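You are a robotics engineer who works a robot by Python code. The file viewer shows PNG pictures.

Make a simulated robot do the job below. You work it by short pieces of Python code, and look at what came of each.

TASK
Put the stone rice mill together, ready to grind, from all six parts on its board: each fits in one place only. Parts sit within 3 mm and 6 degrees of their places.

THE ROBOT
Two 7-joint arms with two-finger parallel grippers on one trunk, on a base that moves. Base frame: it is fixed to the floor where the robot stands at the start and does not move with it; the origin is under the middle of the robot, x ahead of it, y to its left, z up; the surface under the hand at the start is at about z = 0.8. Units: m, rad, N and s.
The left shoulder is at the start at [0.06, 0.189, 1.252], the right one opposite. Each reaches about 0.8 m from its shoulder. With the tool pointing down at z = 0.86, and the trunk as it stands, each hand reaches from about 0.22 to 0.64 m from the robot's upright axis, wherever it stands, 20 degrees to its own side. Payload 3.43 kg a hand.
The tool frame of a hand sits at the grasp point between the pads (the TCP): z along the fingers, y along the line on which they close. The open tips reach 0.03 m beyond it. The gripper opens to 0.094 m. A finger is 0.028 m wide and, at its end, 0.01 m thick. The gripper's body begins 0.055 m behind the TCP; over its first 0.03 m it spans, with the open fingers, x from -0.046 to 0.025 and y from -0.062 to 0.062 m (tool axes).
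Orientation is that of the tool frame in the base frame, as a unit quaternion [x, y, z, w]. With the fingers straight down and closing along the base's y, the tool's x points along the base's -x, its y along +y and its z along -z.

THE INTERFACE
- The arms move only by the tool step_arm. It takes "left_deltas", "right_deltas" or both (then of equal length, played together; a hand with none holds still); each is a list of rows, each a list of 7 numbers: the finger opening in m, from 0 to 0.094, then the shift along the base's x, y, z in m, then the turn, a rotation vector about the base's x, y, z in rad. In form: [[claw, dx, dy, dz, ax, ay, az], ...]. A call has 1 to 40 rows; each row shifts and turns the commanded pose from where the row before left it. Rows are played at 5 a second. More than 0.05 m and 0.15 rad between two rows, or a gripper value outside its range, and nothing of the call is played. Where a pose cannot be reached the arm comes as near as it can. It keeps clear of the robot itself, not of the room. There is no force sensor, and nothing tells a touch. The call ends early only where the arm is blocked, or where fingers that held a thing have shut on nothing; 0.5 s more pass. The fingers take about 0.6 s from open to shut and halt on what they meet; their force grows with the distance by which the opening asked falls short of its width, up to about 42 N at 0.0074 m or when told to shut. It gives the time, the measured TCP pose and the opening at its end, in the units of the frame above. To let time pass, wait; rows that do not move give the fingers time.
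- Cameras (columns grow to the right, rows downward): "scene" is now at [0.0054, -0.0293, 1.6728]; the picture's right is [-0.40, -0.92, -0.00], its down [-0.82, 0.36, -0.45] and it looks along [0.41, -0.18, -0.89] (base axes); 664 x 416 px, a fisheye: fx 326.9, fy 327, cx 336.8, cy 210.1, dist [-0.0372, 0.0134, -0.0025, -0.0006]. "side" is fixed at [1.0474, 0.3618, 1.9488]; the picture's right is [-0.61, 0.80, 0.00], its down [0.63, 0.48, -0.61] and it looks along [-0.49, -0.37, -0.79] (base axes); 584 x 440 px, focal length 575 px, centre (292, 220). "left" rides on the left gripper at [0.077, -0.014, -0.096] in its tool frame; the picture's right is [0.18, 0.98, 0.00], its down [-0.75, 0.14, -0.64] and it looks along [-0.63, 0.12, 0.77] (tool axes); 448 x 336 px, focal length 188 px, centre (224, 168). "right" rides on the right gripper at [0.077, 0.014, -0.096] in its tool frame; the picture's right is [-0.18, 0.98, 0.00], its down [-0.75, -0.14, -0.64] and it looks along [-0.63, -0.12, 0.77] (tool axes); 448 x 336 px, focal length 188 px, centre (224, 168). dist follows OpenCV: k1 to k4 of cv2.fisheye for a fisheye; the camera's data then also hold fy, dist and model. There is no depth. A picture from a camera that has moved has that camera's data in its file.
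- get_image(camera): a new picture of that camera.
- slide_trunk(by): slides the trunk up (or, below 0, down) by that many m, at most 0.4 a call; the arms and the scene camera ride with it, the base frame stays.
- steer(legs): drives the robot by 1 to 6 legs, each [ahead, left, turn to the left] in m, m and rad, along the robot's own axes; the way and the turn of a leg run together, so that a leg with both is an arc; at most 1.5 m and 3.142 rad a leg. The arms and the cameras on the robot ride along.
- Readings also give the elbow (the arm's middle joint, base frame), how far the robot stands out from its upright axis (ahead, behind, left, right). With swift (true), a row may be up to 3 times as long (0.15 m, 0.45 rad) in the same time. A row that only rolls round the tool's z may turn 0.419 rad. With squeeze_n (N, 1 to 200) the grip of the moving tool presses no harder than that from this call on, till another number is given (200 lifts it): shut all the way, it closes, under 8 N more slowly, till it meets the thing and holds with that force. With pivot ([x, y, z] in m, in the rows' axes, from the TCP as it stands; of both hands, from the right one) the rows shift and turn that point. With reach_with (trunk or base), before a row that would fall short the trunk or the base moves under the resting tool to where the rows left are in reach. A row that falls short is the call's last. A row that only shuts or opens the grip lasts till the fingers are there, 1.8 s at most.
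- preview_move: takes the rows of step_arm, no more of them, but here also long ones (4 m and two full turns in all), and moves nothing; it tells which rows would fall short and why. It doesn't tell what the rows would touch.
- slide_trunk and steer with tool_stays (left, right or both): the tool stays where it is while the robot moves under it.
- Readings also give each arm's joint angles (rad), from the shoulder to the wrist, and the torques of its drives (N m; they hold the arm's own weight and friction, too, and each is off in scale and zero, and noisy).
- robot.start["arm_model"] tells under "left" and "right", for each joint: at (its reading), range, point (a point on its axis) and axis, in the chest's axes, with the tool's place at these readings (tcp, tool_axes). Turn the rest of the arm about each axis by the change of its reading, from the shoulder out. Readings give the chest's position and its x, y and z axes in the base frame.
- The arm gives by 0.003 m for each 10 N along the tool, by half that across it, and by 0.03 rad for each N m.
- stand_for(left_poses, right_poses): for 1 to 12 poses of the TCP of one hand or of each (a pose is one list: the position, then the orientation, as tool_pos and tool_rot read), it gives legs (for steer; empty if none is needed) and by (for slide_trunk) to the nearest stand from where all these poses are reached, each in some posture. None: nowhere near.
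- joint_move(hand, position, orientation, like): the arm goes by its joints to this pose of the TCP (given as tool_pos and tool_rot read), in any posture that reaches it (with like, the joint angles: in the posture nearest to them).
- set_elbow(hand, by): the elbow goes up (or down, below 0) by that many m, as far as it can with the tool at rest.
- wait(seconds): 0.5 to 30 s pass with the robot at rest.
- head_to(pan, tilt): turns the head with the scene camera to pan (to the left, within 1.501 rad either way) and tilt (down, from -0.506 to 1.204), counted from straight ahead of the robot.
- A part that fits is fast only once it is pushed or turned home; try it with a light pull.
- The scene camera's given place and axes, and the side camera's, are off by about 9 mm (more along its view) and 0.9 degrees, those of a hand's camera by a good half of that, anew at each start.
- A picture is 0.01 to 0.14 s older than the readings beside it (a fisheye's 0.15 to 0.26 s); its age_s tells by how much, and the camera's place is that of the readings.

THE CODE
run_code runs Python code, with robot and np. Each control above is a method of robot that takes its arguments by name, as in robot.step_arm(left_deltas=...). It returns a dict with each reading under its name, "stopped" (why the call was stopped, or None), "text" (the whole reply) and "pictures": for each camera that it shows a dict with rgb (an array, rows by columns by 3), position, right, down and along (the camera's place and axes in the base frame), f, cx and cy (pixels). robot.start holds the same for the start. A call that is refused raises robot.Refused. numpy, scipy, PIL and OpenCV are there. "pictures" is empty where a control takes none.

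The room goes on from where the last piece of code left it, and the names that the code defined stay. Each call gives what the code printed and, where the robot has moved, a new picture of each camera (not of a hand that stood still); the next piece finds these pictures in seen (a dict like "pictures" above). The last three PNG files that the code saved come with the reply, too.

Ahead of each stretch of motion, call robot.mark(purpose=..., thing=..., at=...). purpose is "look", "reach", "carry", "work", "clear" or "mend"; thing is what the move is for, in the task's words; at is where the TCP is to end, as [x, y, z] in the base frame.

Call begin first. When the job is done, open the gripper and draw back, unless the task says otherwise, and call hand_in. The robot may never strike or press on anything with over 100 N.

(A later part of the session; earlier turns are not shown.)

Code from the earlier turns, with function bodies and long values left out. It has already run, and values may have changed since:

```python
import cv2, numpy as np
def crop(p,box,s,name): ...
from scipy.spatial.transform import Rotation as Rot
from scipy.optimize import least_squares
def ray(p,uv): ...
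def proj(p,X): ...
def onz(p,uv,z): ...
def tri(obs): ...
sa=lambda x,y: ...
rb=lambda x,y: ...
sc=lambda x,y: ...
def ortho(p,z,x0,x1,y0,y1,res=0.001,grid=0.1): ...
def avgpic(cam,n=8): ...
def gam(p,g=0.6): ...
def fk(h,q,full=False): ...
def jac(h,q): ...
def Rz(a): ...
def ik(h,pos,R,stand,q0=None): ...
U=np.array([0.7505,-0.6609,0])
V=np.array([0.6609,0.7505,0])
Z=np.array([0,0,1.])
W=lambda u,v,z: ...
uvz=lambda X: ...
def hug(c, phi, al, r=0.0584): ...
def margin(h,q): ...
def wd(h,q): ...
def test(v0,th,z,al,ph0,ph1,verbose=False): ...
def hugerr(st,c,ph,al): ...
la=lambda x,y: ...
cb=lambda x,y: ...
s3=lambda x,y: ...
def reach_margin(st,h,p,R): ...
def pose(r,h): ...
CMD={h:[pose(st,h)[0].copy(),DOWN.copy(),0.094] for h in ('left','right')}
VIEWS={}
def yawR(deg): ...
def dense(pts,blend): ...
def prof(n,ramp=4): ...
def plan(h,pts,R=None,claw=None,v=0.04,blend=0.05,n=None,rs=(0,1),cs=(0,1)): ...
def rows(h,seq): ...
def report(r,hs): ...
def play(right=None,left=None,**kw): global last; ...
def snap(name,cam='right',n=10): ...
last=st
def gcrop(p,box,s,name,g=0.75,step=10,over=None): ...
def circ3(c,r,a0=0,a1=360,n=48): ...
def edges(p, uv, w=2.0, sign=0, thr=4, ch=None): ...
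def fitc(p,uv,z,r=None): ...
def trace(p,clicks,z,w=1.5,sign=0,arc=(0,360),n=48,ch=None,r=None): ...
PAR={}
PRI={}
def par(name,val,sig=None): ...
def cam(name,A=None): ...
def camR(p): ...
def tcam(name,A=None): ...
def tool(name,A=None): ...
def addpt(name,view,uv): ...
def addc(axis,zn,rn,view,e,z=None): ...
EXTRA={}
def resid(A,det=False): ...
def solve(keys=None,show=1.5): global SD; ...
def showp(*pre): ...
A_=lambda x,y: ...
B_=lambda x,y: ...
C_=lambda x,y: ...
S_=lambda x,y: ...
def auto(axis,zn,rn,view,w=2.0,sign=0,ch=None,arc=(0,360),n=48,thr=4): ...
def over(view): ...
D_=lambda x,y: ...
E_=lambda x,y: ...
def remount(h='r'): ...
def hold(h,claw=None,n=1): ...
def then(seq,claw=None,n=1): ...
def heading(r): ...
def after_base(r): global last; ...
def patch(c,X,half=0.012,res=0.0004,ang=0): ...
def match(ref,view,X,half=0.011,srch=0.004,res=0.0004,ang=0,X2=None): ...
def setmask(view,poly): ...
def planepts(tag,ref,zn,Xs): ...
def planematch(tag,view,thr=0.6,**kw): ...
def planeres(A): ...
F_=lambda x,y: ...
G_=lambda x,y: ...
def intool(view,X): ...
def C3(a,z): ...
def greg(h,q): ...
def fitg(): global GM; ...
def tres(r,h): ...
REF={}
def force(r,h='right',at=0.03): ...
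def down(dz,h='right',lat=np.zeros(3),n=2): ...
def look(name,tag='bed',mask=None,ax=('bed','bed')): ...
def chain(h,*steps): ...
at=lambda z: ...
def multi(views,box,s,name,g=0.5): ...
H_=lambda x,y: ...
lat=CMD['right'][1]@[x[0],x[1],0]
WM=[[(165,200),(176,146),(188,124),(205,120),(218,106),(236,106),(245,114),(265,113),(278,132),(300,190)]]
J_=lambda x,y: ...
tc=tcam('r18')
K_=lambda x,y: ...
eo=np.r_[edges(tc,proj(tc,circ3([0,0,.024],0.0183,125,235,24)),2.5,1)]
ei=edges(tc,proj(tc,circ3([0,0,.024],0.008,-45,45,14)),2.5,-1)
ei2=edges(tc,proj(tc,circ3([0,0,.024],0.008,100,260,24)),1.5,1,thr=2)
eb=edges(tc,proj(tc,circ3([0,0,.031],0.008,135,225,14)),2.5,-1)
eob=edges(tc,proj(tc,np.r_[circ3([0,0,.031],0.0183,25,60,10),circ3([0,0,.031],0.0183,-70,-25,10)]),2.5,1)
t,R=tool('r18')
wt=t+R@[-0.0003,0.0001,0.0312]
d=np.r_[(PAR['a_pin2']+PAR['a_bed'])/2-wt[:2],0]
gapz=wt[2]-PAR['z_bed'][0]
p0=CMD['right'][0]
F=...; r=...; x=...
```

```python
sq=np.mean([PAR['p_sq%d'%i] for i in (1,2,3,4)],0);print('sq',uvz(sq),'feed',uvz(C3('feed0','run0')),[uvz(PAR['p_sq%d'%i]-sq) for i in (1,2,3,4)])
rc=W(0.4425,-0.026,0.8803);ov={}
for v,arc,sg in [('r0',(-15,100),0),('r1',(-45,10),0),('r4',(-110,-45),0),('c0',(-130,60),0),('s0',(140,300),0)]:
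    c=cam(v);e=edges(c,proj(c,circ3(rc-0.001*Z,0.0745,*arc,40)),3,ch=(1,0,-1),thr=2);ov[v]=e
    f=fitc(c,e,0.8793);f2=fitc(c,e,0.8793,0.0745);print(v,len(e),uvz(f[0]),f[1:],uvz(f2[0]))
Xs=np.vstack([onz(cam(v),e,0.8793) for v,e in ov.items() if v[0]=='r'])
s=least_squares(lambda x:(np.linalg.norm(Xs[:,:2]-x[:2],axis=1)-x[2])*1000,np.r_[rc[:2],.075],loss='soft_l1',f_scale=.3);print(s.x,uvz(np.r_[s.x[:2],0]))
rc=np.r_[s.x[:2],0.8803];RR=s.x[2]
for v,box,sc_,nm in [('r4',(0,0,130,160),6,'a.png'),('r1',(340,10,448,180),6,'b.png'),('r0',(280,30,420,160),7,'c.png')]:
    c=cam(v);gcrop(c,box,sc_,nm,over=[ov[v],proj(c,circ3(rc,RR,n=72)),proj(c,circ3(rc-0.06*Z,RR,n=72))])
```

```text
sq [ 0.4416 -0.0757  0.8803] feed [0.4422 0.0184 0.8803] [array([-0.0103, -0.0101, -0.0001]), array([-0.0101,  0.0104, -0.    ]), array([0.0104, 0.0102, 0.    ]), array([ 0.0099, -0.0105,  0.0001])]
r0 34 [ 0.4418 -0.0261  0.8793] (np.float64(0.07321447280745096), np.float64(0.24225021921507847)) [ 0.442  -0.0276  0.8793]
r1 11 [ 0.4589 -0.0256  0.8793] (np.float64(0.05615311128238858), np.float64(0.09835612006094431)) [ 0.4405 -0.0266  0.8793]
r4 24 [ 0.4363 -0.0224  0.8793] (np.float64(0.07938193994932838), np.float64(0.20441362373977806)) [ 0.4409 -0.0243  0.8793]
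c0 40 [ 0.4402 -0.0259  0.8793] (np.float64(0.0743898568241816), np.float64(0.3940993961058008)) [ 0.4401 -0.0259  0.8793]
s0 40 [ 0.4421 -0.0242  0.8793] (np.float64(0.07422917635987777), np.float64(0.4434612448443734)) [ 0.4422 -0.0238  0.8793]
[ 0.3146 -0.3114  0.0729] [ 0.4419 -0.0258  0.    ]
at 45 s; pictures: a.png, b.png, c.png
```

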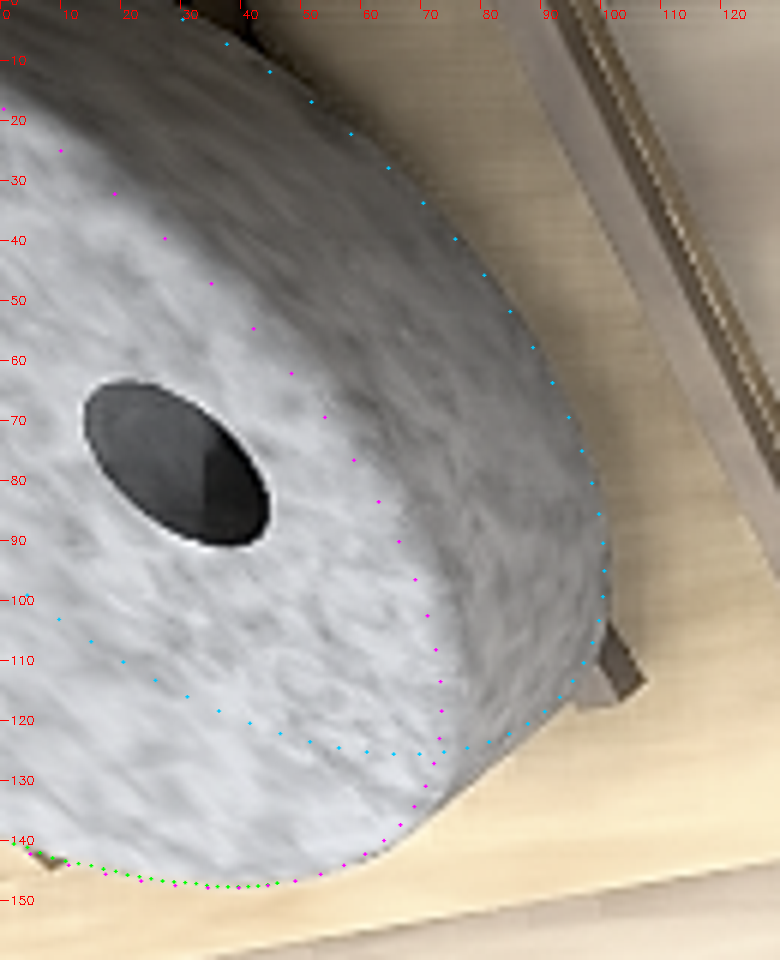

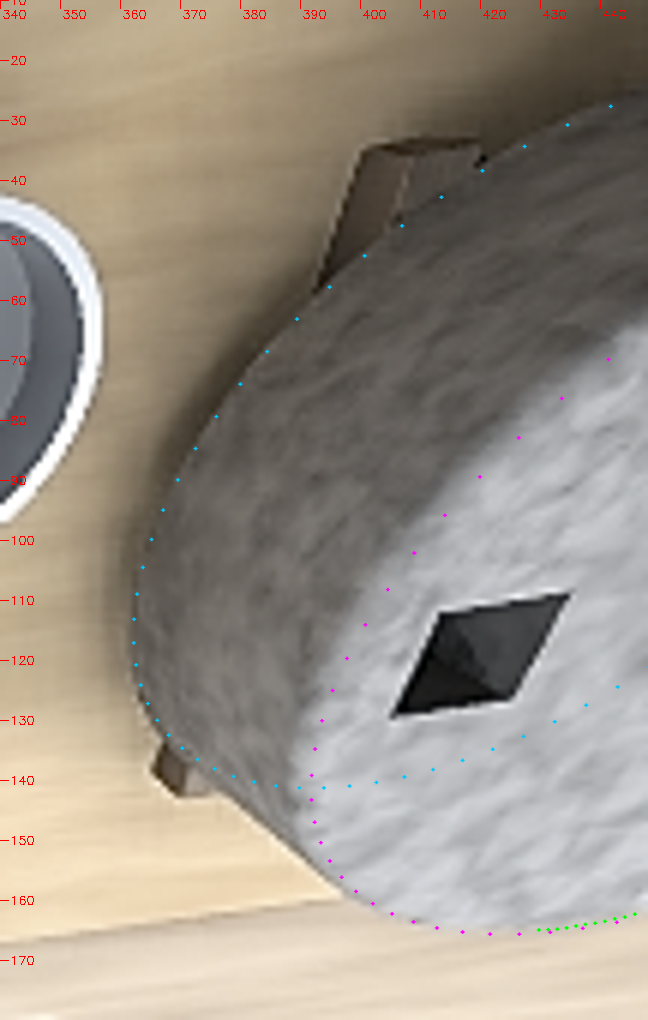

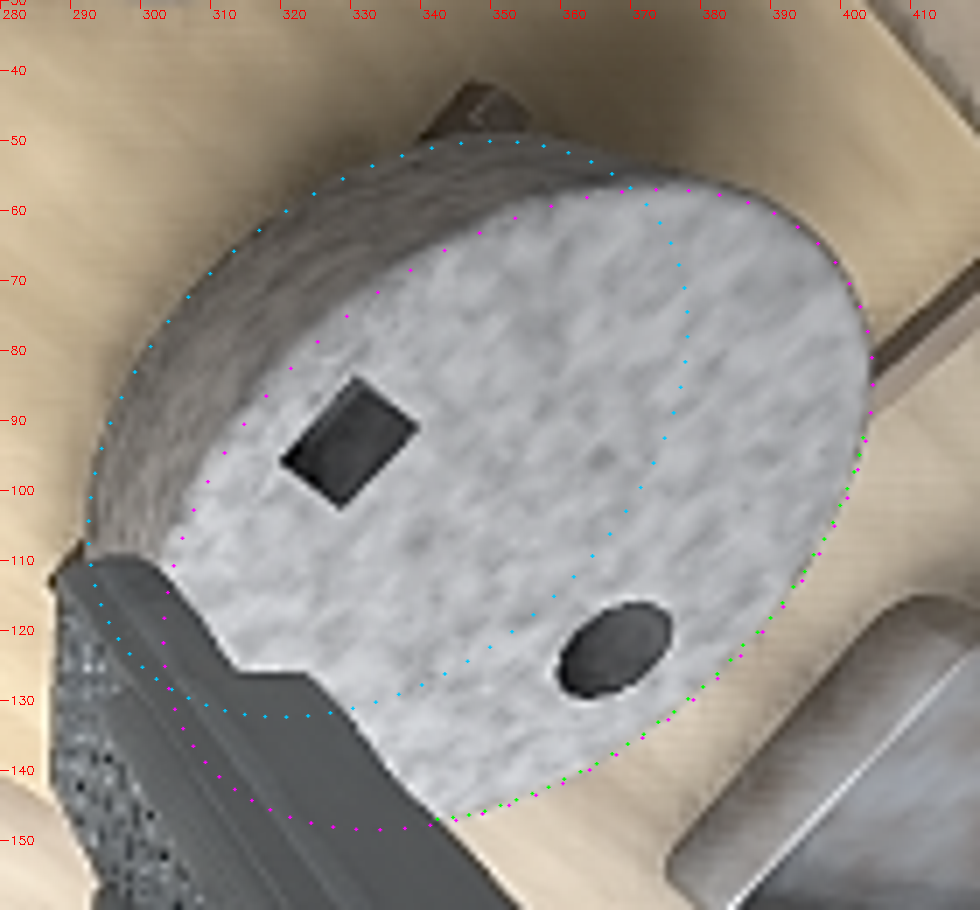

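```python
p0=CMD['right'][0];robot.mark(purpose='clear',thing='washer',at=[0.65,-0.06,0.985])
p1=p0+CMD['right'][1]@[0.0012,0.001,0]+0.0018*Z
r=play(chain('right',dict(pts=[p1],n=1),(0.056,)))
x=look('r21',mask=[[(145,200),(160,146),(175,124),(205,120),(218,106),(236,106),(245,110),(278,110),(294,128),(320,190)]])
gcrop(VIEWS['r21'],(190,95,270,175),9,'a.png')
r=play(plan('right',[p1+[0,0,0.07],[0.65,-0.06,0.985]],yawR(0),0.094,v=0.04,blend=0.03,rs=(0.25,1),cs=(0.1,1)))
cur=np.array(last['robot x, y, heading']);goal=W(0.025,0.25,0);th=np.radians(-41.4)-heading(last)
dxy=goal[:2]-np.array([0.156,0.175])
M=np.array([[np.sin(th),-(1-np.cos(th))],[1-np.cos(th),np.sin(th)]])/th;leg=np.linalg.solve(M,dxy);print(dxy,leg)
robot.mark(purpose='reach',thing='runner stone',at=[float(a) for a in rc-0.078*V])
r=robot.steer(legs=[[float(leg[0]),float(leg[1]),float(th)]]);after_base(r)
snap('r22');snap('l22','left');snap('c22','scene',4);snap('s22','side',4)
gcrop(VIEWS['l22'],(100,0,360,200),5,'b.png',g=1.0,over=[proj(cam('l22'),circ3(C3('bed','bed'),0.075))])
```

```text
t 45.3 stopped None chest [0.1577, 0.1771, 1.2489]
right pos [ 0.7019 -0.002   0.8896] -cmd mm [ 0.1 -1.6  1.5] rot mrad [ 0.   0.  -1.3] gap 0.0557 
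  q [-0.023, 1.121, 0.347, 1.082, 0.0, 0.59, 0.747] tau [-0.14, -16.57, -9.75, -2.19, 0.02, 0.0, 0.0]
r21 cam in read tool [ 0.0782  0.0149 -0.0957] in cmd tool [ 0.0771  0.0139 -0.0972]
bed r21 3 [-1.02  1.16  0.98] [0.08 0.02 0.  ]
cost 122.1 1815 {}
r21 target in tool [ 0.2  0.2 31.7]
t 48.0 stopped None chest [0.1576, 0.1768, 1.249]
right pos [ 0.6494 -0.0627  0.9856] -cmd mm [-0.6 -2.7  0.6] rot mrad [ 2.  2. -0.] gap 0.0929 
  q [0.113, 0.709, 0.44, 1.436, 0.007, 0.559, -0.12] tau [0.8, -14.15, -9.9, -2.17, -0.06, 0.12, 0.02]
[ 0.028  -0.0039] [0.0282 0.0064]
time_s: 50.1
left_tool_pos: [0.6752, 0.0028, 1.0936]
left_tool_rot: [0.351, 0.936, 0.002, -0.002]
left_finger_gap: 0.094
left_joint angles: [0.017, 0.499, 0.288, 1.62, -0.003, 0.735, -0.016]
left_joint torques: [1.49, -12.33, -10.23, -3.39, 0.02, 0.07, -0.07]
left_elbow: [0.5164, 0.1394, 1.4752]
right_tool_pos: [0.3991, -0.3317, 0.9855]
right_tool_rot: [0.351, 0.936, 0.003, 0.0]
right_finger_gap: 0.0929
right_joint angles: [0.115, 0.709, 0.44, 1.436, 0.009, 0.559, -0.12]
right_joint torques: [0.0, -14.37, -10.1, -2.63, -0.08, -0.02, 0.01]
right_elbow: [0.2783, -0.2028, 1.4067]
trunk travel left (down, up): [-0.822, 0.168]
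robot x, y, heading: [0.185, 0.1718, -0.715]
stands out: [0.541, 0.255, 0.258, 0.3]
chest position: [0.1852, 0.1703, 1.2501]
chest axes: [[0.7541, -0.6568, -0.0025], [0.6568, 0.7541, 0.0005], [0.0015, -0.002, 1.0]]
head pan, tilt: [-0.414, 1.1]
r22 cam in read tool [ 0.0767  0.0155 -0.0969] in cmd tool [ 0.0765  0.0151 -0.0971]
l22 cam in read tool [ 0.0752 -0.014  -0.0951] in cmd tool [ 0.0748 -0.0142 -0.0955]
at 50 s; pictures: scene, right, left, side, a.png, b.png
```

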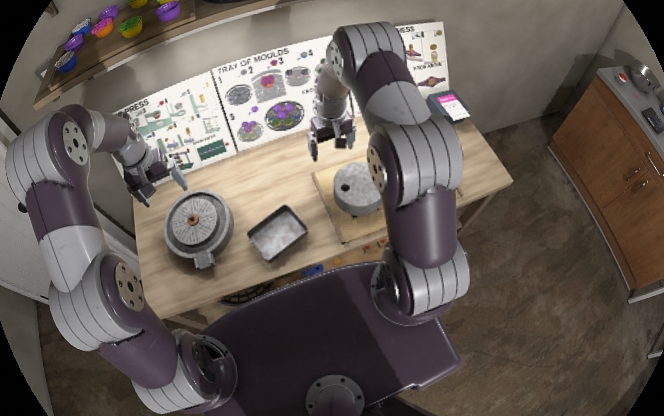

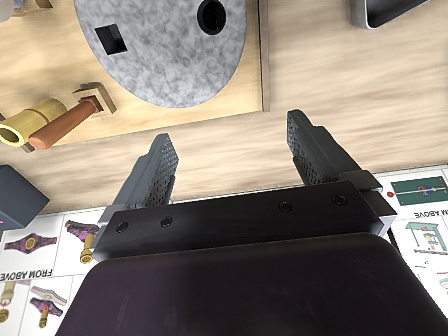

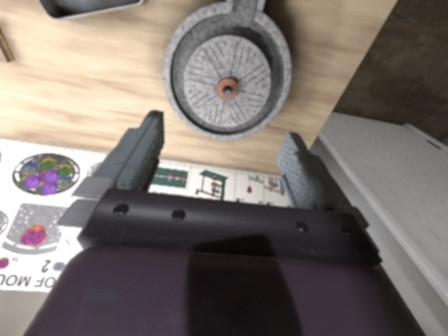

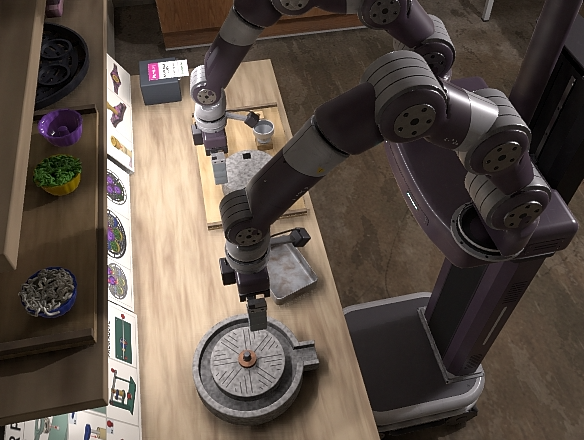

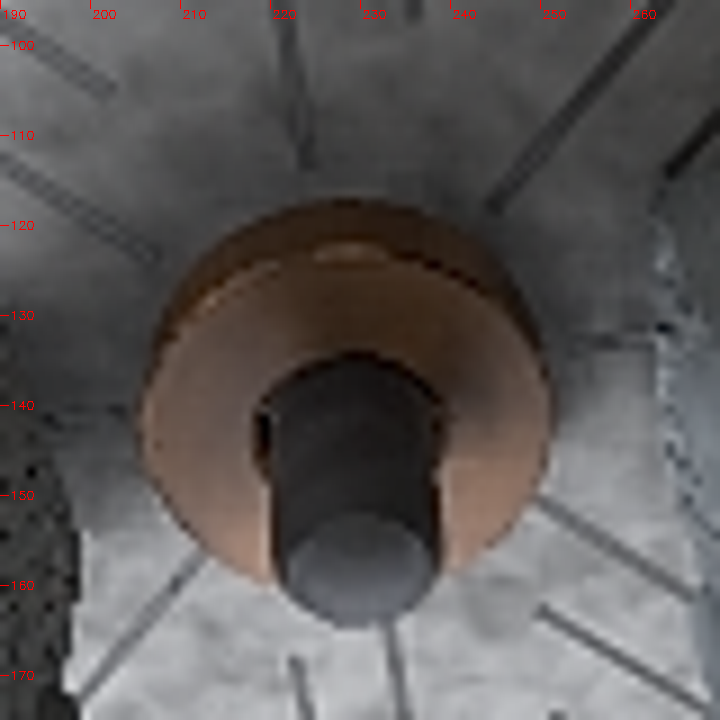

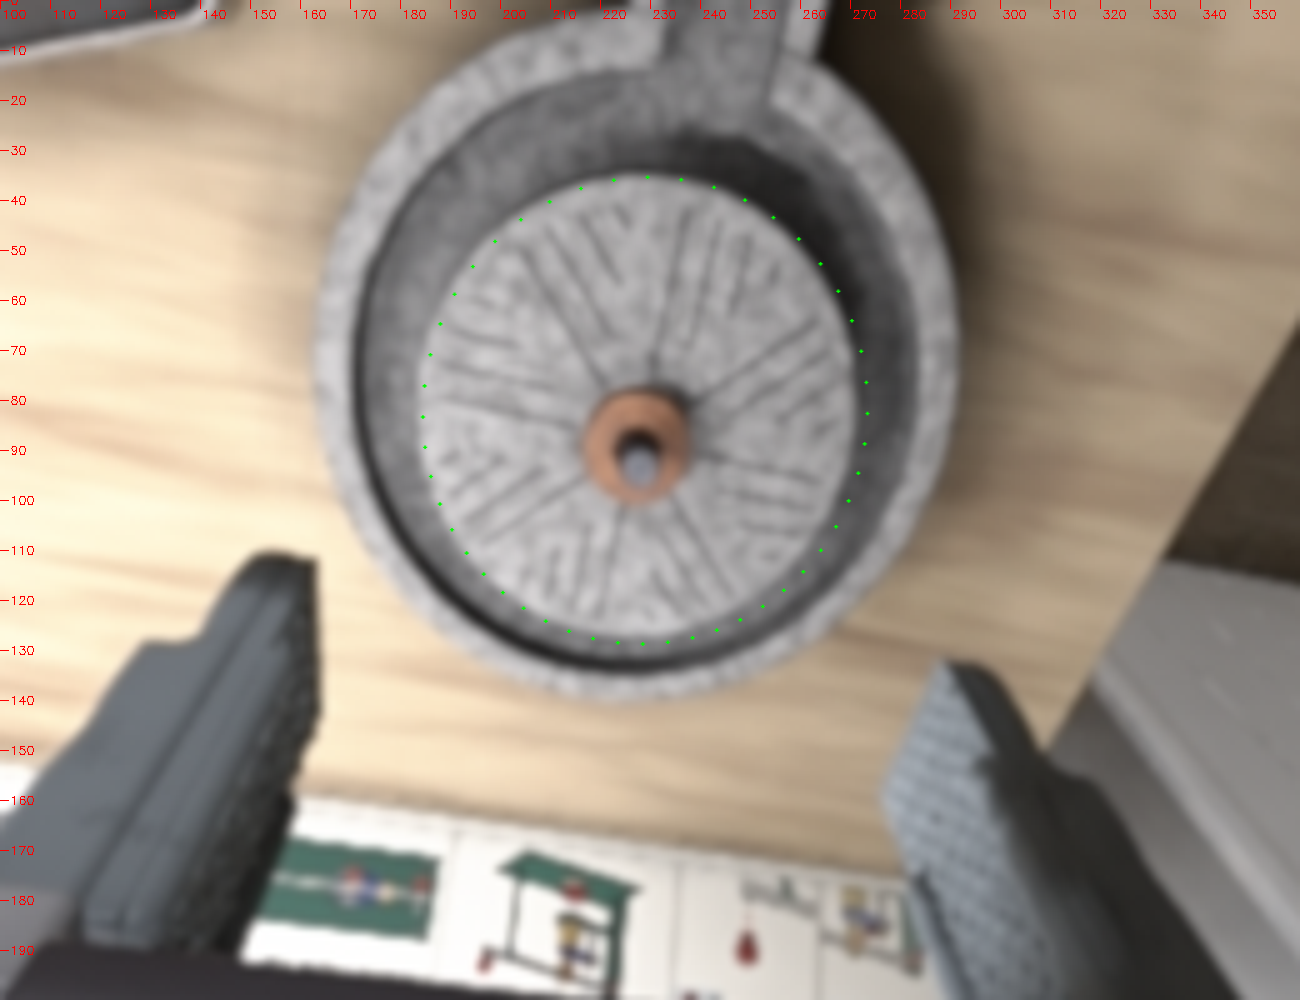

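```python
auto('feed0','run0','feed','r22',sign=1,w=3)
rc=W(0.4419,-0.0257,0.8803)
setmask('r22',[]);setmask('r0',[[(283,106),(303,106),(326,122),(385,175),(300,190),(284,150)]]);setmask('l22',[])
g=[rc+a*U+b*V for a in np.arange(-0.05,0.051,0.0167) for b in np.arange(-0.05,0.051,0.0167) if np.hypot(a,b)<0.058 and max(abs(a),abs(b+.05))>0.024 and np.hypot(a,b-.044)>0.027]
planepts('run','r22','run0',g)
for v in ('r0','r4','r1','s0'): planematch('run',v)
planematch('bed','l22',thr=0.5,srch=0.006)
TPL={('l22',-1):(100+315/5,559/5),('l22',1):(100+945/5,660/5)}
EXTRA['tipl']=lambda A:np.concatenate([(proj(tcam(v,A),[A['tip'][0],s*(VIEWS[v]['gap']/2+A['tip'][2]),A['tip'][1]])[0]-u)/0.6 for (v,s),u in TPL.items()])
remount();remount('l');solve();showp('m_','a_','z_','v_r22','v_l22')
sq=np.mean([PAR['p_sq%d'%i] for i in (1,2,3,4)],0);rc=sq+(C3('feed0','run0')-sq)*50/94;print(uvz(rc),uvz(C3('bed','bed')))
def hug(c,al,r,phi=0.0):
    # contact at the inner tip corner (tool x=-0.014, z=0.03); cameras outward
    g=Rz(phi)@V; out={}; al=np.radians(al)
    for h,d in (('right',g),('left',-g)):
        z=d*np.cos(al)-Z*np.sin(al); x=-(d*np.sin(al)+Z*np.cos(al)); y=np.cross(z,x)
        out[h]=(np.array(c)-d*r-0.03*z+0.014*x,np.stack([x,y,z],1))
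    return out
stand=lambda:(last['chest position'][0],last['chest position'][1],heading(last),last['chest position'][2])
for al in (78,70):
  for nm,c in [('r0',rc-0.03*Z),('r0up',rc+0.05*Z),('bedup',C3('bed','bed')+0.075*Z),('bed',C3('bed','bed')+0.03*Z)]:
    for h,(p,R) in hug(c,al,0.0584).items():
        q,e=ik(h,p,R,stand(),[0,.8,.4,1.3,0,.5,-1.5 if h=='right' else 1.5]);T,A,pp,a=fk(h,q,True)
        F=Rz(-heading(last))@(40*(-V if h=='right' else V)-14*Z);tau=-np.cross(a,T+A@[-.014,0,.03]-pp)@F+greg(h,q)@GM
        print(al,nm,h,q.round(2),round(e,4),tau.round(1))
```

```text
feed0 feed r22 39 shift [-2.3 -0.6] sd 0.09
run r0 3 [2.8  0.42 0.94] [0.2  0.24 0.01]
run r4 7 [2.72 0.67 0.95] [0.12 0.08 0.02]
run r1 1 [2.95 0.46 0.95] [0. 0. 0.]
run s0 13 [2.53 0.48 0.89] [0.16 0.14 0.02]
bed l22 13 [-3.   -1.75  0.79] [0.81 0.51 0.08]
cost 150.6 1944 {('hh1', 'r2'): 1.8}
m_r [-5.2  3.2 -5.9  3.4  4.3  8.3] +- [0.3 0.7 0.8 1.9 1.5 1. ]
m_l [-2.   1.5 -2.6 -2.7  6.2 10. ] +- [0.8 0.9 1.  3.3 3.7 3. ]
m_s [ 1.1  3.6 16.1  4.5  7.6  5. ] +- [4.4 4.2 3.  3.  3.3 2.4]
m_c [ 2.6  3.9 -1.  -8.5  6.8  4.5] +- [6.  6.6 3.9 7.2 6.4 3.2]
z_washer [815.2] +- [0.8]
a_washer [ 146.1 -522.8] +- [0.5 0.5]
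z_hop [873.9] +- [0.9]
a_hop [ 166.6 -387.2] +- [0.5 0.5]
z_slv [889.8] +- [1.1]
a_slv [ 220.  -515.3] +- [0.4 0.5]
z_run0 [879.9] +- [0.9]
a_feed0 [ 343.7 -278.8] +- [0.5 0.5]
z_pin [860.5] +- [1.2]
a_pin [  96.9 -465.6] +- [0.5 0.5]
z_hold [824.3] +- [1.]
a_pinh [  96.8 -465.5] +- [0.5 0.4]
z_bed [856.6] +- [1.]
a_bed [701.5  -1.7] +- [0.5 0.5]
a_w2 [ 223.  -562.9] +- [0.5 0.6]
z_pin2 [884.6] +- [1.1]
a_pin2 [701.8  -2.1] +- [0.6 0.6]
v_r22 [ 1.5  0.5  0.5 -0.8  2.5 -0.5] +- [0.5 0.4 0.5 1.4 1.9 1.4]
v_l22 [ 0.6  0.1 -0.2 -0.3  1.2  0.5] +- [0.6 0.5 0.6 1.4 1.6 1.5]
[ 0.4419 -0.0261  0.8799] [0.5276 0.4624 0.8566]
78 r0 right [ 0.54  1.    0.45  1.38  0.41  0.46 -2.49] 0.0 [-14.2 -12.4  -2.6   6.6   2.7   8.    0. ]
78 r0 left [-0.77  1.2   0.39  0.9   0.3   0.53 -1.06] 0.0 [-14.3 -35.8 -28.4 -18.1   4.4  -5.   -0. ]
78 r0up right [ 0.54  0.73  0.49  1.52  0.38  0.51 -2.45] 0.0072 [-14.2 -13.   -4.2   5.6   3.2   7.7   0. ]
78 r0up left [-0.77  1.25 -0.21  1.45 -2.81 -0.52  2.06] 0.0024 [-14.3 -33.4 -25.6 -18.    4.4   4.7  -0. ]
78 bedup right [-0.56  1.08  0.32  0.94  0.27  0.72 -1.21] 0.0 [-17.6 -31.9 -25.  -15.4   6.2  -3.6   0. ]
78 bedup left [ 0.31  1.    0.15  1.43 -2.81 -0.65  0.99] 0.0 [-17.8 -18.3  -9.2   0.5   5.1  -5.5  -0. ]
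78 bed right [-0.56  1.2   0.31  0.85  0.29  0.68 -1.22] 0.0 [-17.6 -33.1 -25.3 -15.4   5.9  -3.4   0. ]
78 bed left [ 0.31  1.15  0.1   1.4   0.36  0.59 -2.19] 0.0 [-17.8 -18.2  -8.6   1.    4.6   5.8  -0. ]
70 r0 right [ 0.6   1.01  0.49  1.32  0.57  0.55 -2.68] 0.0113 [-14.1 -11.5  -1.4   7.4   2.4   9.    0. ]
70 r0 left [-0.73  1.18  0.39  1.02  0.7   0.41 -1.47] 0.0006 [-14.3 -34.9 -27.6 -17.4   4.   -1.   -0. ]
70 r0up right [ 0.6   0.76  0.56  1.35  0.45  0.71 -2.54] 0.0035 [-14.2 -12.8  -3.5   6.1   3.7   8.3   0. ]
70 r0up left [-0.73  0.82  0.71  0.91  0.54  0.53 -1.29] 0.0 [-14.3 -31.8 -27.6 -17.6   4.9  -2.8  -0. ]
70 bedup right [-0.51  1.06  0.29  1.06  0.54  0.62 -1.49] 0.0 [-17.6 -31.  -24.1 -14.6   5.8  -0.8   0. ]
70 bedup left [ 0.37  1.17 -0.1   1.5  -2.66 -0.76  0.81] 0.0 [-17.8 -18.   -8.2   1.6   5.1  -7.   -0. ]
70 bed right [-0.51  1.13  0.44  0.85  0.55  0.61 -1.49] 0.0 [-17.6 -32.  -24.5 -14.6   5.8  -0.8   0. ]
70 bed left [ 0.37  1.44 -0.39  1.57 -2.64 -0.72  0.78] 0.0 [-17.8 -17.6  -7.8   2.    4.7  -7.2  -0. ]
at 50 s; pictures: none, as the robot has not moved
```

```python
AL=78;cc=np.r_[rc[:2],0.845]
G=hug(cc,AL,0.0584+0.007)
robot.mark(purpose='reach',thing='runner stone',at=[float(a) for a in G['right'][0]])
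pr,pl=G['right'][0],G['left'][0]
sr=plan('right',[np.r_[pr[:2],0.995],pr],G['right'][1],0.094,n=20,blend=0.03,rs=(0,0.6))
sl=plan('left',[np.r_[pl[:2],0.97]+0.02*V,pl],G['left'][1],0.094,n=20,blend=0.07,rs=(0,0.8))
print(np.linalg.norm(np.array(rows('right',sr))[:,4:],axis=1).max(),np.linalg.norm(np.array(rows('left',sl))[:,1:4],axis=1).max())
HP=np.array([[x,y,z] for x in (-.016,.016) for y in (-.066,-.047,.047,.066) for z in (.03,.01,-.01,-.03,-.055)]+[[x,y,z] for x in (-.025,.025) for y in np.linspace(-.062,.062,9) for z in (-.055,-.09)]+[[-.046,y,-.055] for y in (-.018,.018)]+[[x,y,z] for x in (.06,.105) for y in (-.035,0,.035) for z in (-.08,-.12)])
def clear(seq,obs):
    out={}
    for nm,(c,r) in obs.items():
        m=9
        for p,R,_ in seq:
            X=HP@R.T+p;dr=np.maximum(np.linalg.norm(X[:,:2]-c[:2],axis=1)-r,0);m=min(m,np.hypot(dr,np.maximum(X[:,2]-c[2],0)).min())
        out[nm]=round(m*1000)
    return out
OB={'peg':(PAR['p_pegtop'],.009),'hop':(C3('hop','hop'),.029),'slv':(C3('slv','slv'),.015),'run':(rc,.075)}
print(clear(sr,OB),clear(sl,OB))
ext={h:[hug(c,AL,0.045)[h]+(0.094,) for c in (cc,cc+0.085*Z,(cc+C3('bed','bed'))/2+0.08*Z,C3('bed','bed')+0.073*Z,C3('bed','bed')+0.023*Z)] for h in CMD}
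print(robot.preview_move(right_deltas=rows('right',sr+ext['right']),left_deltas=rows('left',sl+ext['left']))['text'])
```

```text
0.15338704096109504 0.02816904627662454
{'peg': 15, 'hop': 23, 'slv': 41, 'run': 4} {'peg': 193, 'hop': 189, 'slv': 260, 'run': 4}
every row is in reach
at 50 s; pictures: scene, side
```

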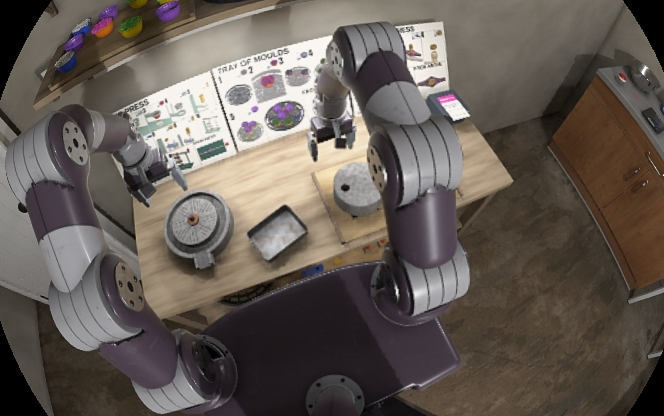

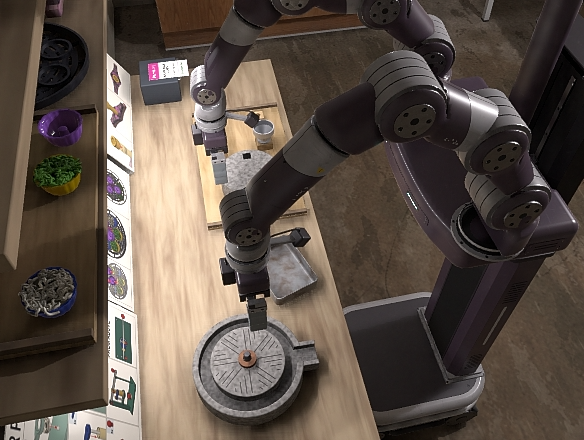

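```python
sr=plan('right',[np.r_[pr[:2],0.99],pr+0.048*Z],G['right'][1],0.094,n=17,blend=0.03,rs=(0,0.8))
sl=plan('left',[np.r_[pl[:2],0.98]+0.02*V,pl+0.048*Z],G['left'][1],0.094,n=17,blend=0.07,rs=(0,0.9))
print(np.linalg.norm(np.array(rows('right',sr))[:,4:],axis=1).max(),clear(sr,OB))
r=play(sr,sl)
snap('r23');snap('l23','left');snap('c23','scene',4)
RM=[[(283,106),(303,106),(326,122),(385,175),(300,190),(284,150)],[(100,210),(135,152),(155,130),(170,130),(182,160),(172,210)]]
LM=[[(75,185),(125,124),(148,106),(167,106),(168,145),(150,195)],[(272,158),(286,127),(300,128),(322,150),(365,210),(285,210)]]
setmask('r23',RM);setmask('l23',LM)
planematch('run','r23');planematch('run','l23',thr=0.5)
for v,nm in (('r23','a.png'),('l23','b.png')):
    c=cam(v);gcrop(c,(80,60,380,220),4.5,nm,over=[proj(c,circ3(rc,0.073,n=72)),proj(c,circ3(rc-0.057*Z,0.075,n=72)),proj(c,np.r_[circ3(C3('feed0','run0'),.0125,n=16),[PAR['p_sq%d'%i] for i in (1,2,3,4)]])])
```

```text
0.13947217748611684 {'peg': 33, 'hop': 33, 'slv': 87, 'run': 14}
t 54.6 stopped None chest [0.183, 0.1686, 1.2491]
right pos [ 0.2567 -0.3756  0.9203] -cmd mm [-1.2  0.1  0.9] rot mrad [ 6.4  1.4 -4.6] gap 0.0929 
  q [0.548, 0.784, 0.616, 1.325, 0.344, 0.557, -2.416] tau [0.54, -14.42, -9.28, -1.45, 0.12, 0.26, -0.01]
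left pos [ 0.3715 -0.2464  0.9179] -cmd mm [ 0.8  1.2 -1.5] rot mrad [-2.2  0.9  3.9] gap 0.094 
  q [-0.759, 1.066, 0.34, 1.103, 0.316, 0.506, -1.082] tau [0.91, -15.61, -10.77, -3.22, 0.08, 0.08, -0.04]
r23 cam in read tool [ 0.0753  0.0128 -0.0951] in cmd tool [ 0.0761  0.0138 -0.0959]
l23 cam in read tool [ 0.0756 -0.0136 -0.0969] in cmd tool [ 0.0775 -0.0143 -0.0955]
run r23 4 [3.05 0.98 0.96] [0.09 0.12 0.01]
run l23 5 [ 0.93 -0.96  0.87] [0.22 0.55 0.04]
at 55 s; pictures: scene, right, left, side, a.png, b.png
```

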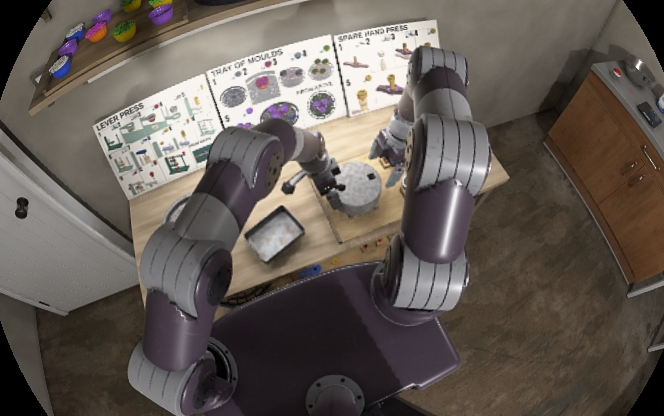

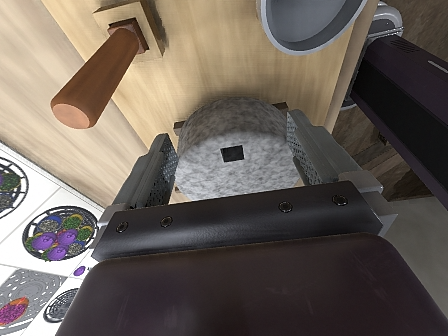

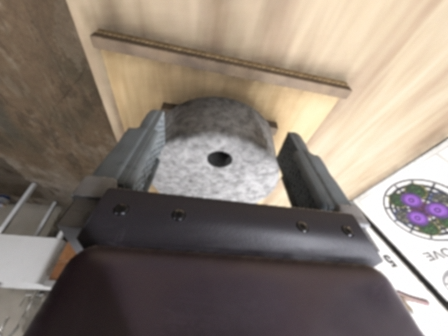

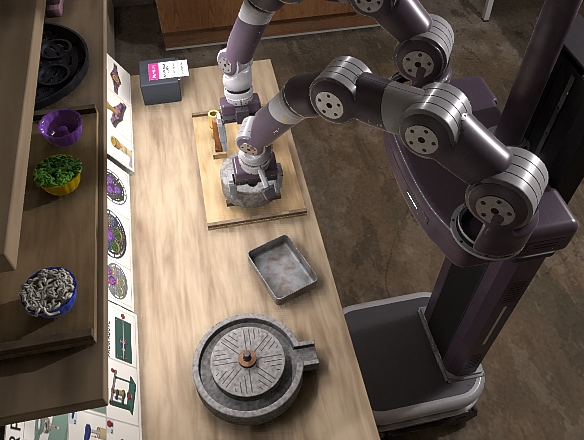

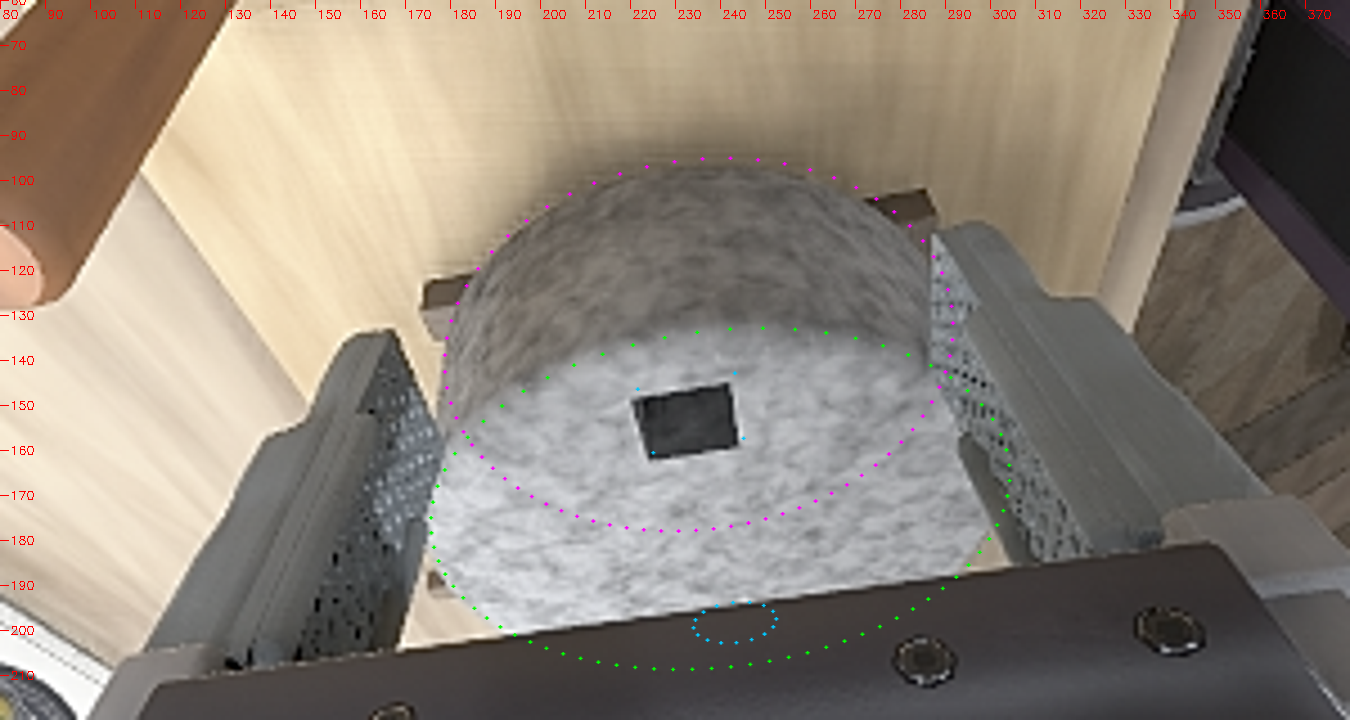

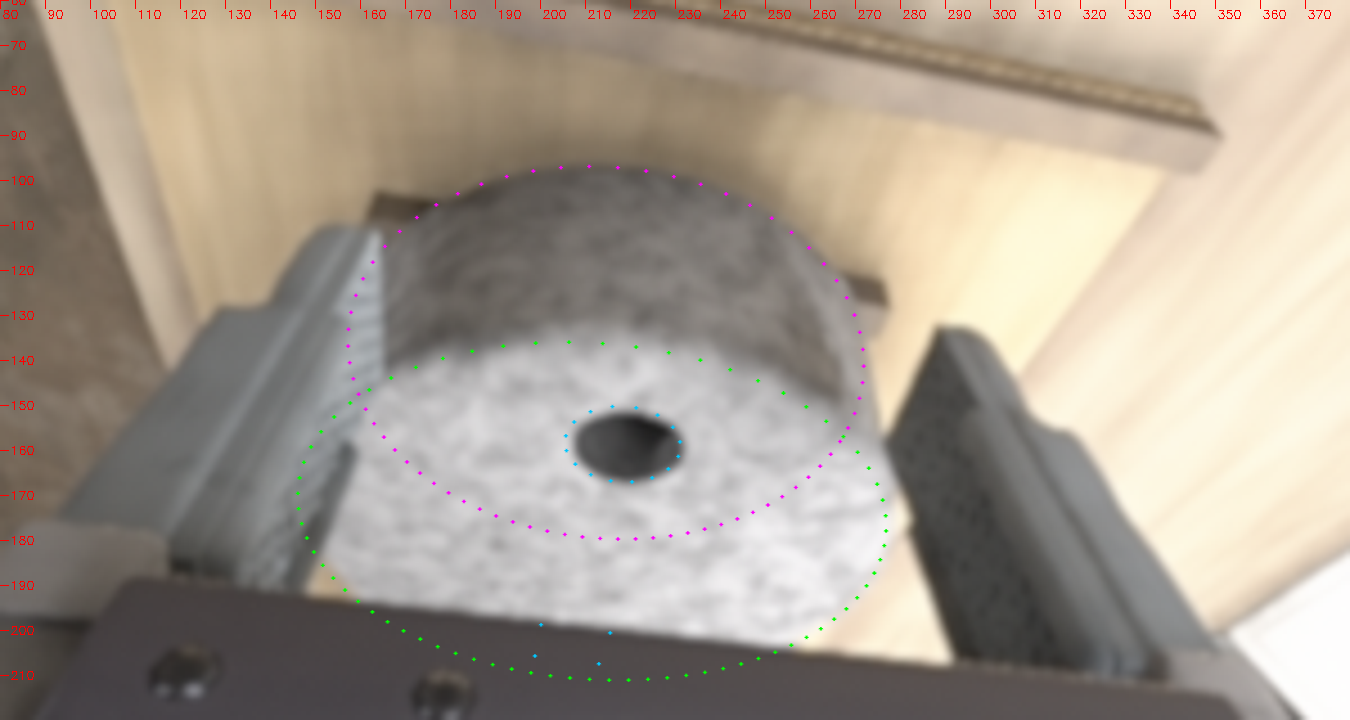

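```python
import re
STANDS=[(5,'b_A',np.array([.157,.175,0])),(22,'b_B',np.array([.184,.17,0]))]
for _,k,_c in STANDS: par(k,np.zeros(3),[.002,.002,.004])
def cam(name,A=None):
    A=PAR if A is None else A; p=VIEWS[name]
    if '_R' not in p: p['_R']=camR(p)
    m=A['m_'+name[0]]+A.get('v_'+name,0)
    R=p['_R']@Rot.from_rotvec(m[3:]).as_matrix(); pos=p['position']+p['_R']@m[:3]
    if name[0]!='s':
        s=[x for x in STANDS if int(name[1:])>=x[0]]
        if s:
            b=A[s[-1][1]];c_,s_=np.cos(b[2]),np.sin(b[2]);Q=np.array([[c_,-s_,0],[s_,c_,0],[0,0,1]]);R=Q@R;pos=Q@(pos-s[-1][2])+s[-1][2]+[b[0],b[1],0]
    q=dict(p); q.update(position=pos,right=R[:,0],down=R[:,1],along=R[:,2],_R=R); return q
VS=[.0008]*3+[.002]*3
for k in PRI:
    if k.startswith('v_'): PRI[k]=(np.zeros(6),np.array(VS))
M_=lambda x,y:(80+x/4.5,60+y/4.5)
for n,a in [('sq1',(730,382)),('sq2',(740,447)),('sq3',(648,461)),('sq4',(632,399))]: addpt(n,'r23',M_(*a))
par('r_feedl',0.012);auto('feed0','run0','feedl','l23',sign=1);auto('hop','hop','hi','r23',sign=1,w=5)
remount();remount('l');solve();planematch('run','r23');planematch('run','l23',thr=0.5);solve();showp('m_','b_','a_','z_','v_r22','v_l22','v_r23','v_l23')
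sq=np.mean([PAR['p_sq%d'%i] for i in (1,2,3,4)],0);rc=sq+(C3('feed0','run0')-sq)*50/94;print(uvz(rc))
def tips(v):
    t,R=tool(v);g=VIEWS[v]['gap']/2;return np.array([[-.014,-g,.03],[-.014,g,.03]])@R.T+t
for v in ('r23','l23'): print(v,uvz(tips(v)-rc)*1000,'tool-cmd',uvz(tool(v)[0]-VIEWS[v]['cmd'][0])*1000,uvz(Rot.from_matrix(tool(v)[1]@VIEWS[v]['cmd'][1].T).as_rotvec())*1000)
```

```text
feed0 feedl l23 48 shift [ 0.7 -1.3] sd 0.23
hop hi r23 23 shift [2.4 0.8] sd 0.13
cost 153.0 2059 {('hh1', 'r2'): 1.8}
run r23 4 [ 0.01 -0.01  0.95] [0.06 0.14 0.02]
run l23 5 [0.12 0.22 0.88] [0.21 0.6  0.03]
cost 153.9 2059 {('hh1', 'r2'): 1.8}
m_r [-5.   3.1 -6.6  2.   3.1  9.1] +- [0.3 0.7 0.7 2.  1.6 1.3]
m_l [-1.4  0.8 -2.7 -8.3  1.2 10.4] +- [0.7 0.9 0.9 3.9 3.6 3. ]
m_s [ 1.   3.  16.8  4.   7.2  7.4] +- [4.5 4.2 3.3 3.  3.3 2.8]
m_c [ 2.2  3.5 -0.3 -7.9  7.3  6. ] +- [6.  6.5 3.9 7.1 6.4 3.4]
z_washer [815.6] +- [0.8]
a_washer [ 146.3 -522.8] +- [0.7 0.6]
z_hop [874.2] +- [0.9]
a_hop [ 167. -387.] +- [0.6 0.5]
z_slv [890.3] +- [1.1]
a_slv [ 220.2 -515.4] +- [0.7 0.6]
z_run0 [880.5] +- [0.9]
a_feed0 [ 344.2 -279. ] +- [0.6 0.6]
z_pin [860.9] +- [1.2]
a_pin [  97.1 -465.5] +- [0.6 0.6]
z_hold [824.6] +- [1.]
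a_pinh [  96.9 -465.4] +- [0.6 0.5]
z_bed [857.4] +- [1.]
a_bed [702.2  -2.7] +- [0.9 0.9]
a_w2 [ 223.  -563.2] +- [0.7 0.7]
z_pin2 [885.4] +- [1.1]
a_pin2 [702.5  -3.1] +- [0.9 0.9]
v_r22 [ 1.3  0.9  0.8 -1.4  2.5 -0.7] +- [0.7 0.6 0.6 2.  2.2 1.8]
v_l22 [ 0.4  0.3 -0.2 -0.6  0.9  0.7] +- [0.7 0.7 0.7 1.9 1.9 1.9]
v_r23 [ 0.7 -1.5 -1.1  0.8  0.1  0.4] +- [0.6 0.7 0.7 1.9 1.7 1.7]
v_l23 [-0.3 -0.2  0.  -0.4 -0.4  0.3] +- [0.6 0.6 0.7 1.9 1.9 1.9]
b_A [ 1.1 -0.5 -2. ] +- [0.9 0.6 1.5]
b_B [-0.1  0.2  0.9] +- [1.  0.8 1.6]
[ 0.4423 -0.0259  0.8805]
r23 [[ 45.9616 -66.1394  11.8685]
 [-46.9382 -65.9167  12.4349]] tool-cmd [ 0.0461 -0.4872 -0.4079] [ 3.7131  6.0932 -2.4089]
l23 [[-47.6875  66.7025  11.5693]
 [ 46.3141  66.9387  11.5857]] tool-cmd [-0.3197  1.6284 -0.8886] [ 0.9546 -0.1739  2.5129]
at 55 s; pictures: none, as the robot has not moved
```

```python
for h in CMD: REF[h]=tres(last,h)
OFF={'right':tool('r23')[0]-CMD['right'][0],'left':tool('l23')[0]-CMD['left'][0]}
cc=np.r_[rc[:2],0.845];RC={'right':0.0588,'left':0.0584}
def hugc(c,pre,al=None,phi=0.0):
    o={}
    for h in CMD:
        p,R=hug(c,AL if al is None else al,RC[h]-pre,phi)[h];o[h]=(p-OFF[h],R)
    return o
G0=hugc(cc,-0.005);G1=hugc(cc,0.004)
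robot.mark(purpose='reach',thing='runner stone',at=[float(a) for a in G1['right'][0]])
r=play(*[chain(h,dict(pts=[G0[h][0]],n=5),dict(pts=[G1[h][0]],n=3)) for h in ('right','left')])
def force(r,h='right',at=(0,0,0.03)):
    q=r[h+'_joint angles'];T,A,p,a=fk(h,q,True);J=np.cross(a,T+A@np.array(at)-p);w=1/np.array([.4,.4,.3,.3,.1,.1,.1])
    F=-np.linalg.lstsq(J*w[:,None],(tres(r,h)-REF[h])*w,rcond=None)[0]
    F=Rz(heading(r))@F; print(h,'force on tool (u,v,z)',uvz(F).round(1)); return F
def hstate(r):
    Fs={}
    for h in ('right','left'):
        Fs[h]=force(r,h,(-.014,0,.03));p,R=pose(r,h);tp=p+R@[-.014,0,.03];tc_=CMD[h][0]+OFF[h]+CMD[h][1]@[-.014,0,.03]
        print('   tip',uvz(tp),'tip-cmd mm',(uvz(tp-tc_)*1000).round(1),'pitch',np.degrees(np.arcsin(-R[2,2])).round(1),'rot-cmd',(uvz(Rot.from_matrix(R@CMD[h][1].T).as_rotvec())*1000).round(0))
    return Fs
hstate(r);snap('r24');snap('l24','left');
```

```text
t 56.6 stopped None chest [0.1826, 0.1686, 1.2491]
right pos [ 0.2634 -0.3702  0.8725] -cmd mm [-2.3 -2.8  0.7] rot mrad [-5.8  6.6  4.9] gap 0.0938 
  q [0.524, 0.908, 0.639, 1.241, 0.374, 0.485, -2.438] tau [-4.9, -13.55, -6.77, 0.59, 1.53, 2.03, 0.38]
left pos [ 0.3645 -0.2527  0.872 ] -cmd mm [ 1.4  4.7 -0.3] rot mrad [ 8.7 -7.2  9.2] gap 0.094 
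  q [-0.775, 1.234, 0.307, 0.972, 0.298, 0.503, -1.045] tau [-4.25, -16.65, -12.81, -5.51, 0.91, -0.67, -0.13]
right force on tool (u,v,z) [ -4.1 -14.2   0.5]
   tip [ 0.4422 -0.0841  0.8459] tip-cmd mm [-0.1 -3.3  0.9] pitch 78.5 rot-cmd [-9.  1.  5.]
left force on tool (u,v,z) [ 1.7 10.9  2.7]
   tip [0.4407 0.0316 0.8453] tip-cmd mm [-1.5  3.1  0.3] pitch 78.6 rot-cmd [11.  0.  9.]
r24 cam in read tool [ 0.0759  0.014  -0.0963] in cmd tool [ 0.0785  0.0133 -0.0983]
l24 cam in read tool [ 0.0779 -0.0124 -0.0967] in cmd tool [ 0.0811 -0.0153 -0.0982]
at 57 s; pictures: scene, right, left, side
```

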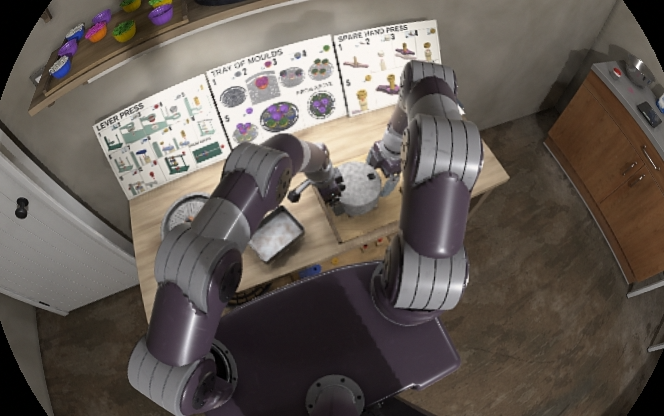

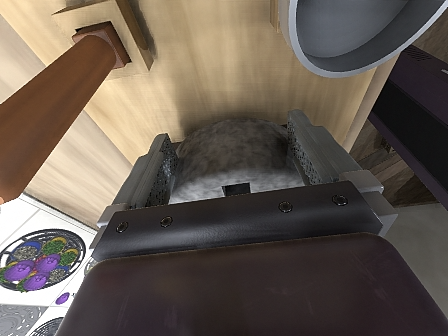

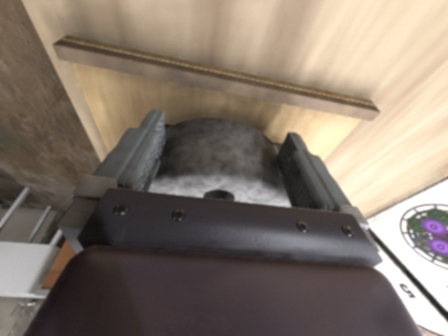

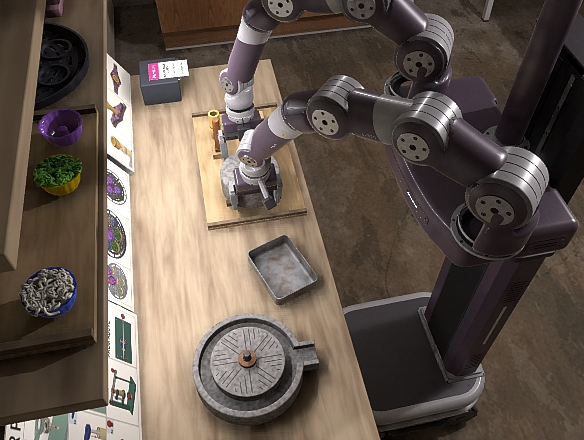

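```python
def hmove(c,pre,n,via=None,phi=0.0,blend=0.03):
    Gs=[hugc(x,pre,phi=phi) for x in (via or [])+[c]]
    r=play(*[plan(h,[g[h][0] for g in Gs],Gs[-1][h][1],n=n,blend=blend) for h in ('right','left')]);return r,hstate(r)
r,Fs=hmove(cc,0.012,3)
snap('r25');snap('l25','left');snap('c25','scene',4);snap('s25','side',4)
gcrop(VIEWS['r25'],(130,90,330,220),7,'a.png',g=0.5);gcrop(VIEWS['l25'],(120,90,320,220),7,'b.png',g=0.5)
```

```text
t 57.5 stopped None chest [0.1819, 0.1682, 1.2504]
right pos [ 0.2644 -0.3697  0.8729] -cmd mm [-6.6 -8.3  1.1] rot mrad [-30.7  25.7  12.9] gap 0.0943 
  q [0.506, 0.895, 0.642, 1.258, 0.342, 0.45, -2.4] tau [-14.27, -12.18, -3.75, 3.94, 3.84, 5.75, 0.38]
left pos [ 0.364  -0.2532  0.8723] -cmd mm [ 6.2 10.2 -0. ] rot mrad [ 23.6 -20.4  10.3] gap 0.094 
  q [-0.782, 1.248, 0.29, 0.962, 0.251, 0.529, -0.995] tau [-15.25, -20.44, -17.85, -9.69, 3.18, -2.99, -0.19]
right force on tool (u,v,z) [ -8.5 -40.1  -4.7]
   tip [ 0.4425 -0.0839  0.8457] tip-cmd mm [  0.3 -11.1   0.7] pitch 80.3 rot-cmd [-40.  -1.  13.]
left force on tool (u,v,z) [ 5.5 35.   7.2]
   tip [0.4407 0.0314 0.8453] tip-cmd mm [-1.6 11.   0.3] pitch 79.8 rot-cmd [31.  0. 10.]
r25 cam in read tool [ 0.0752  0.0133 -0.0965] in cmd tool [ 0.0816  0.0117 -0.1027]
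l25 cam in read tool [ 0.0775 -0.013  -0.095 ] in cmd tool [ 0.0859 -0.016  -0.0998]
at 58 s; pictures: scene, side, a.png, b.png
```

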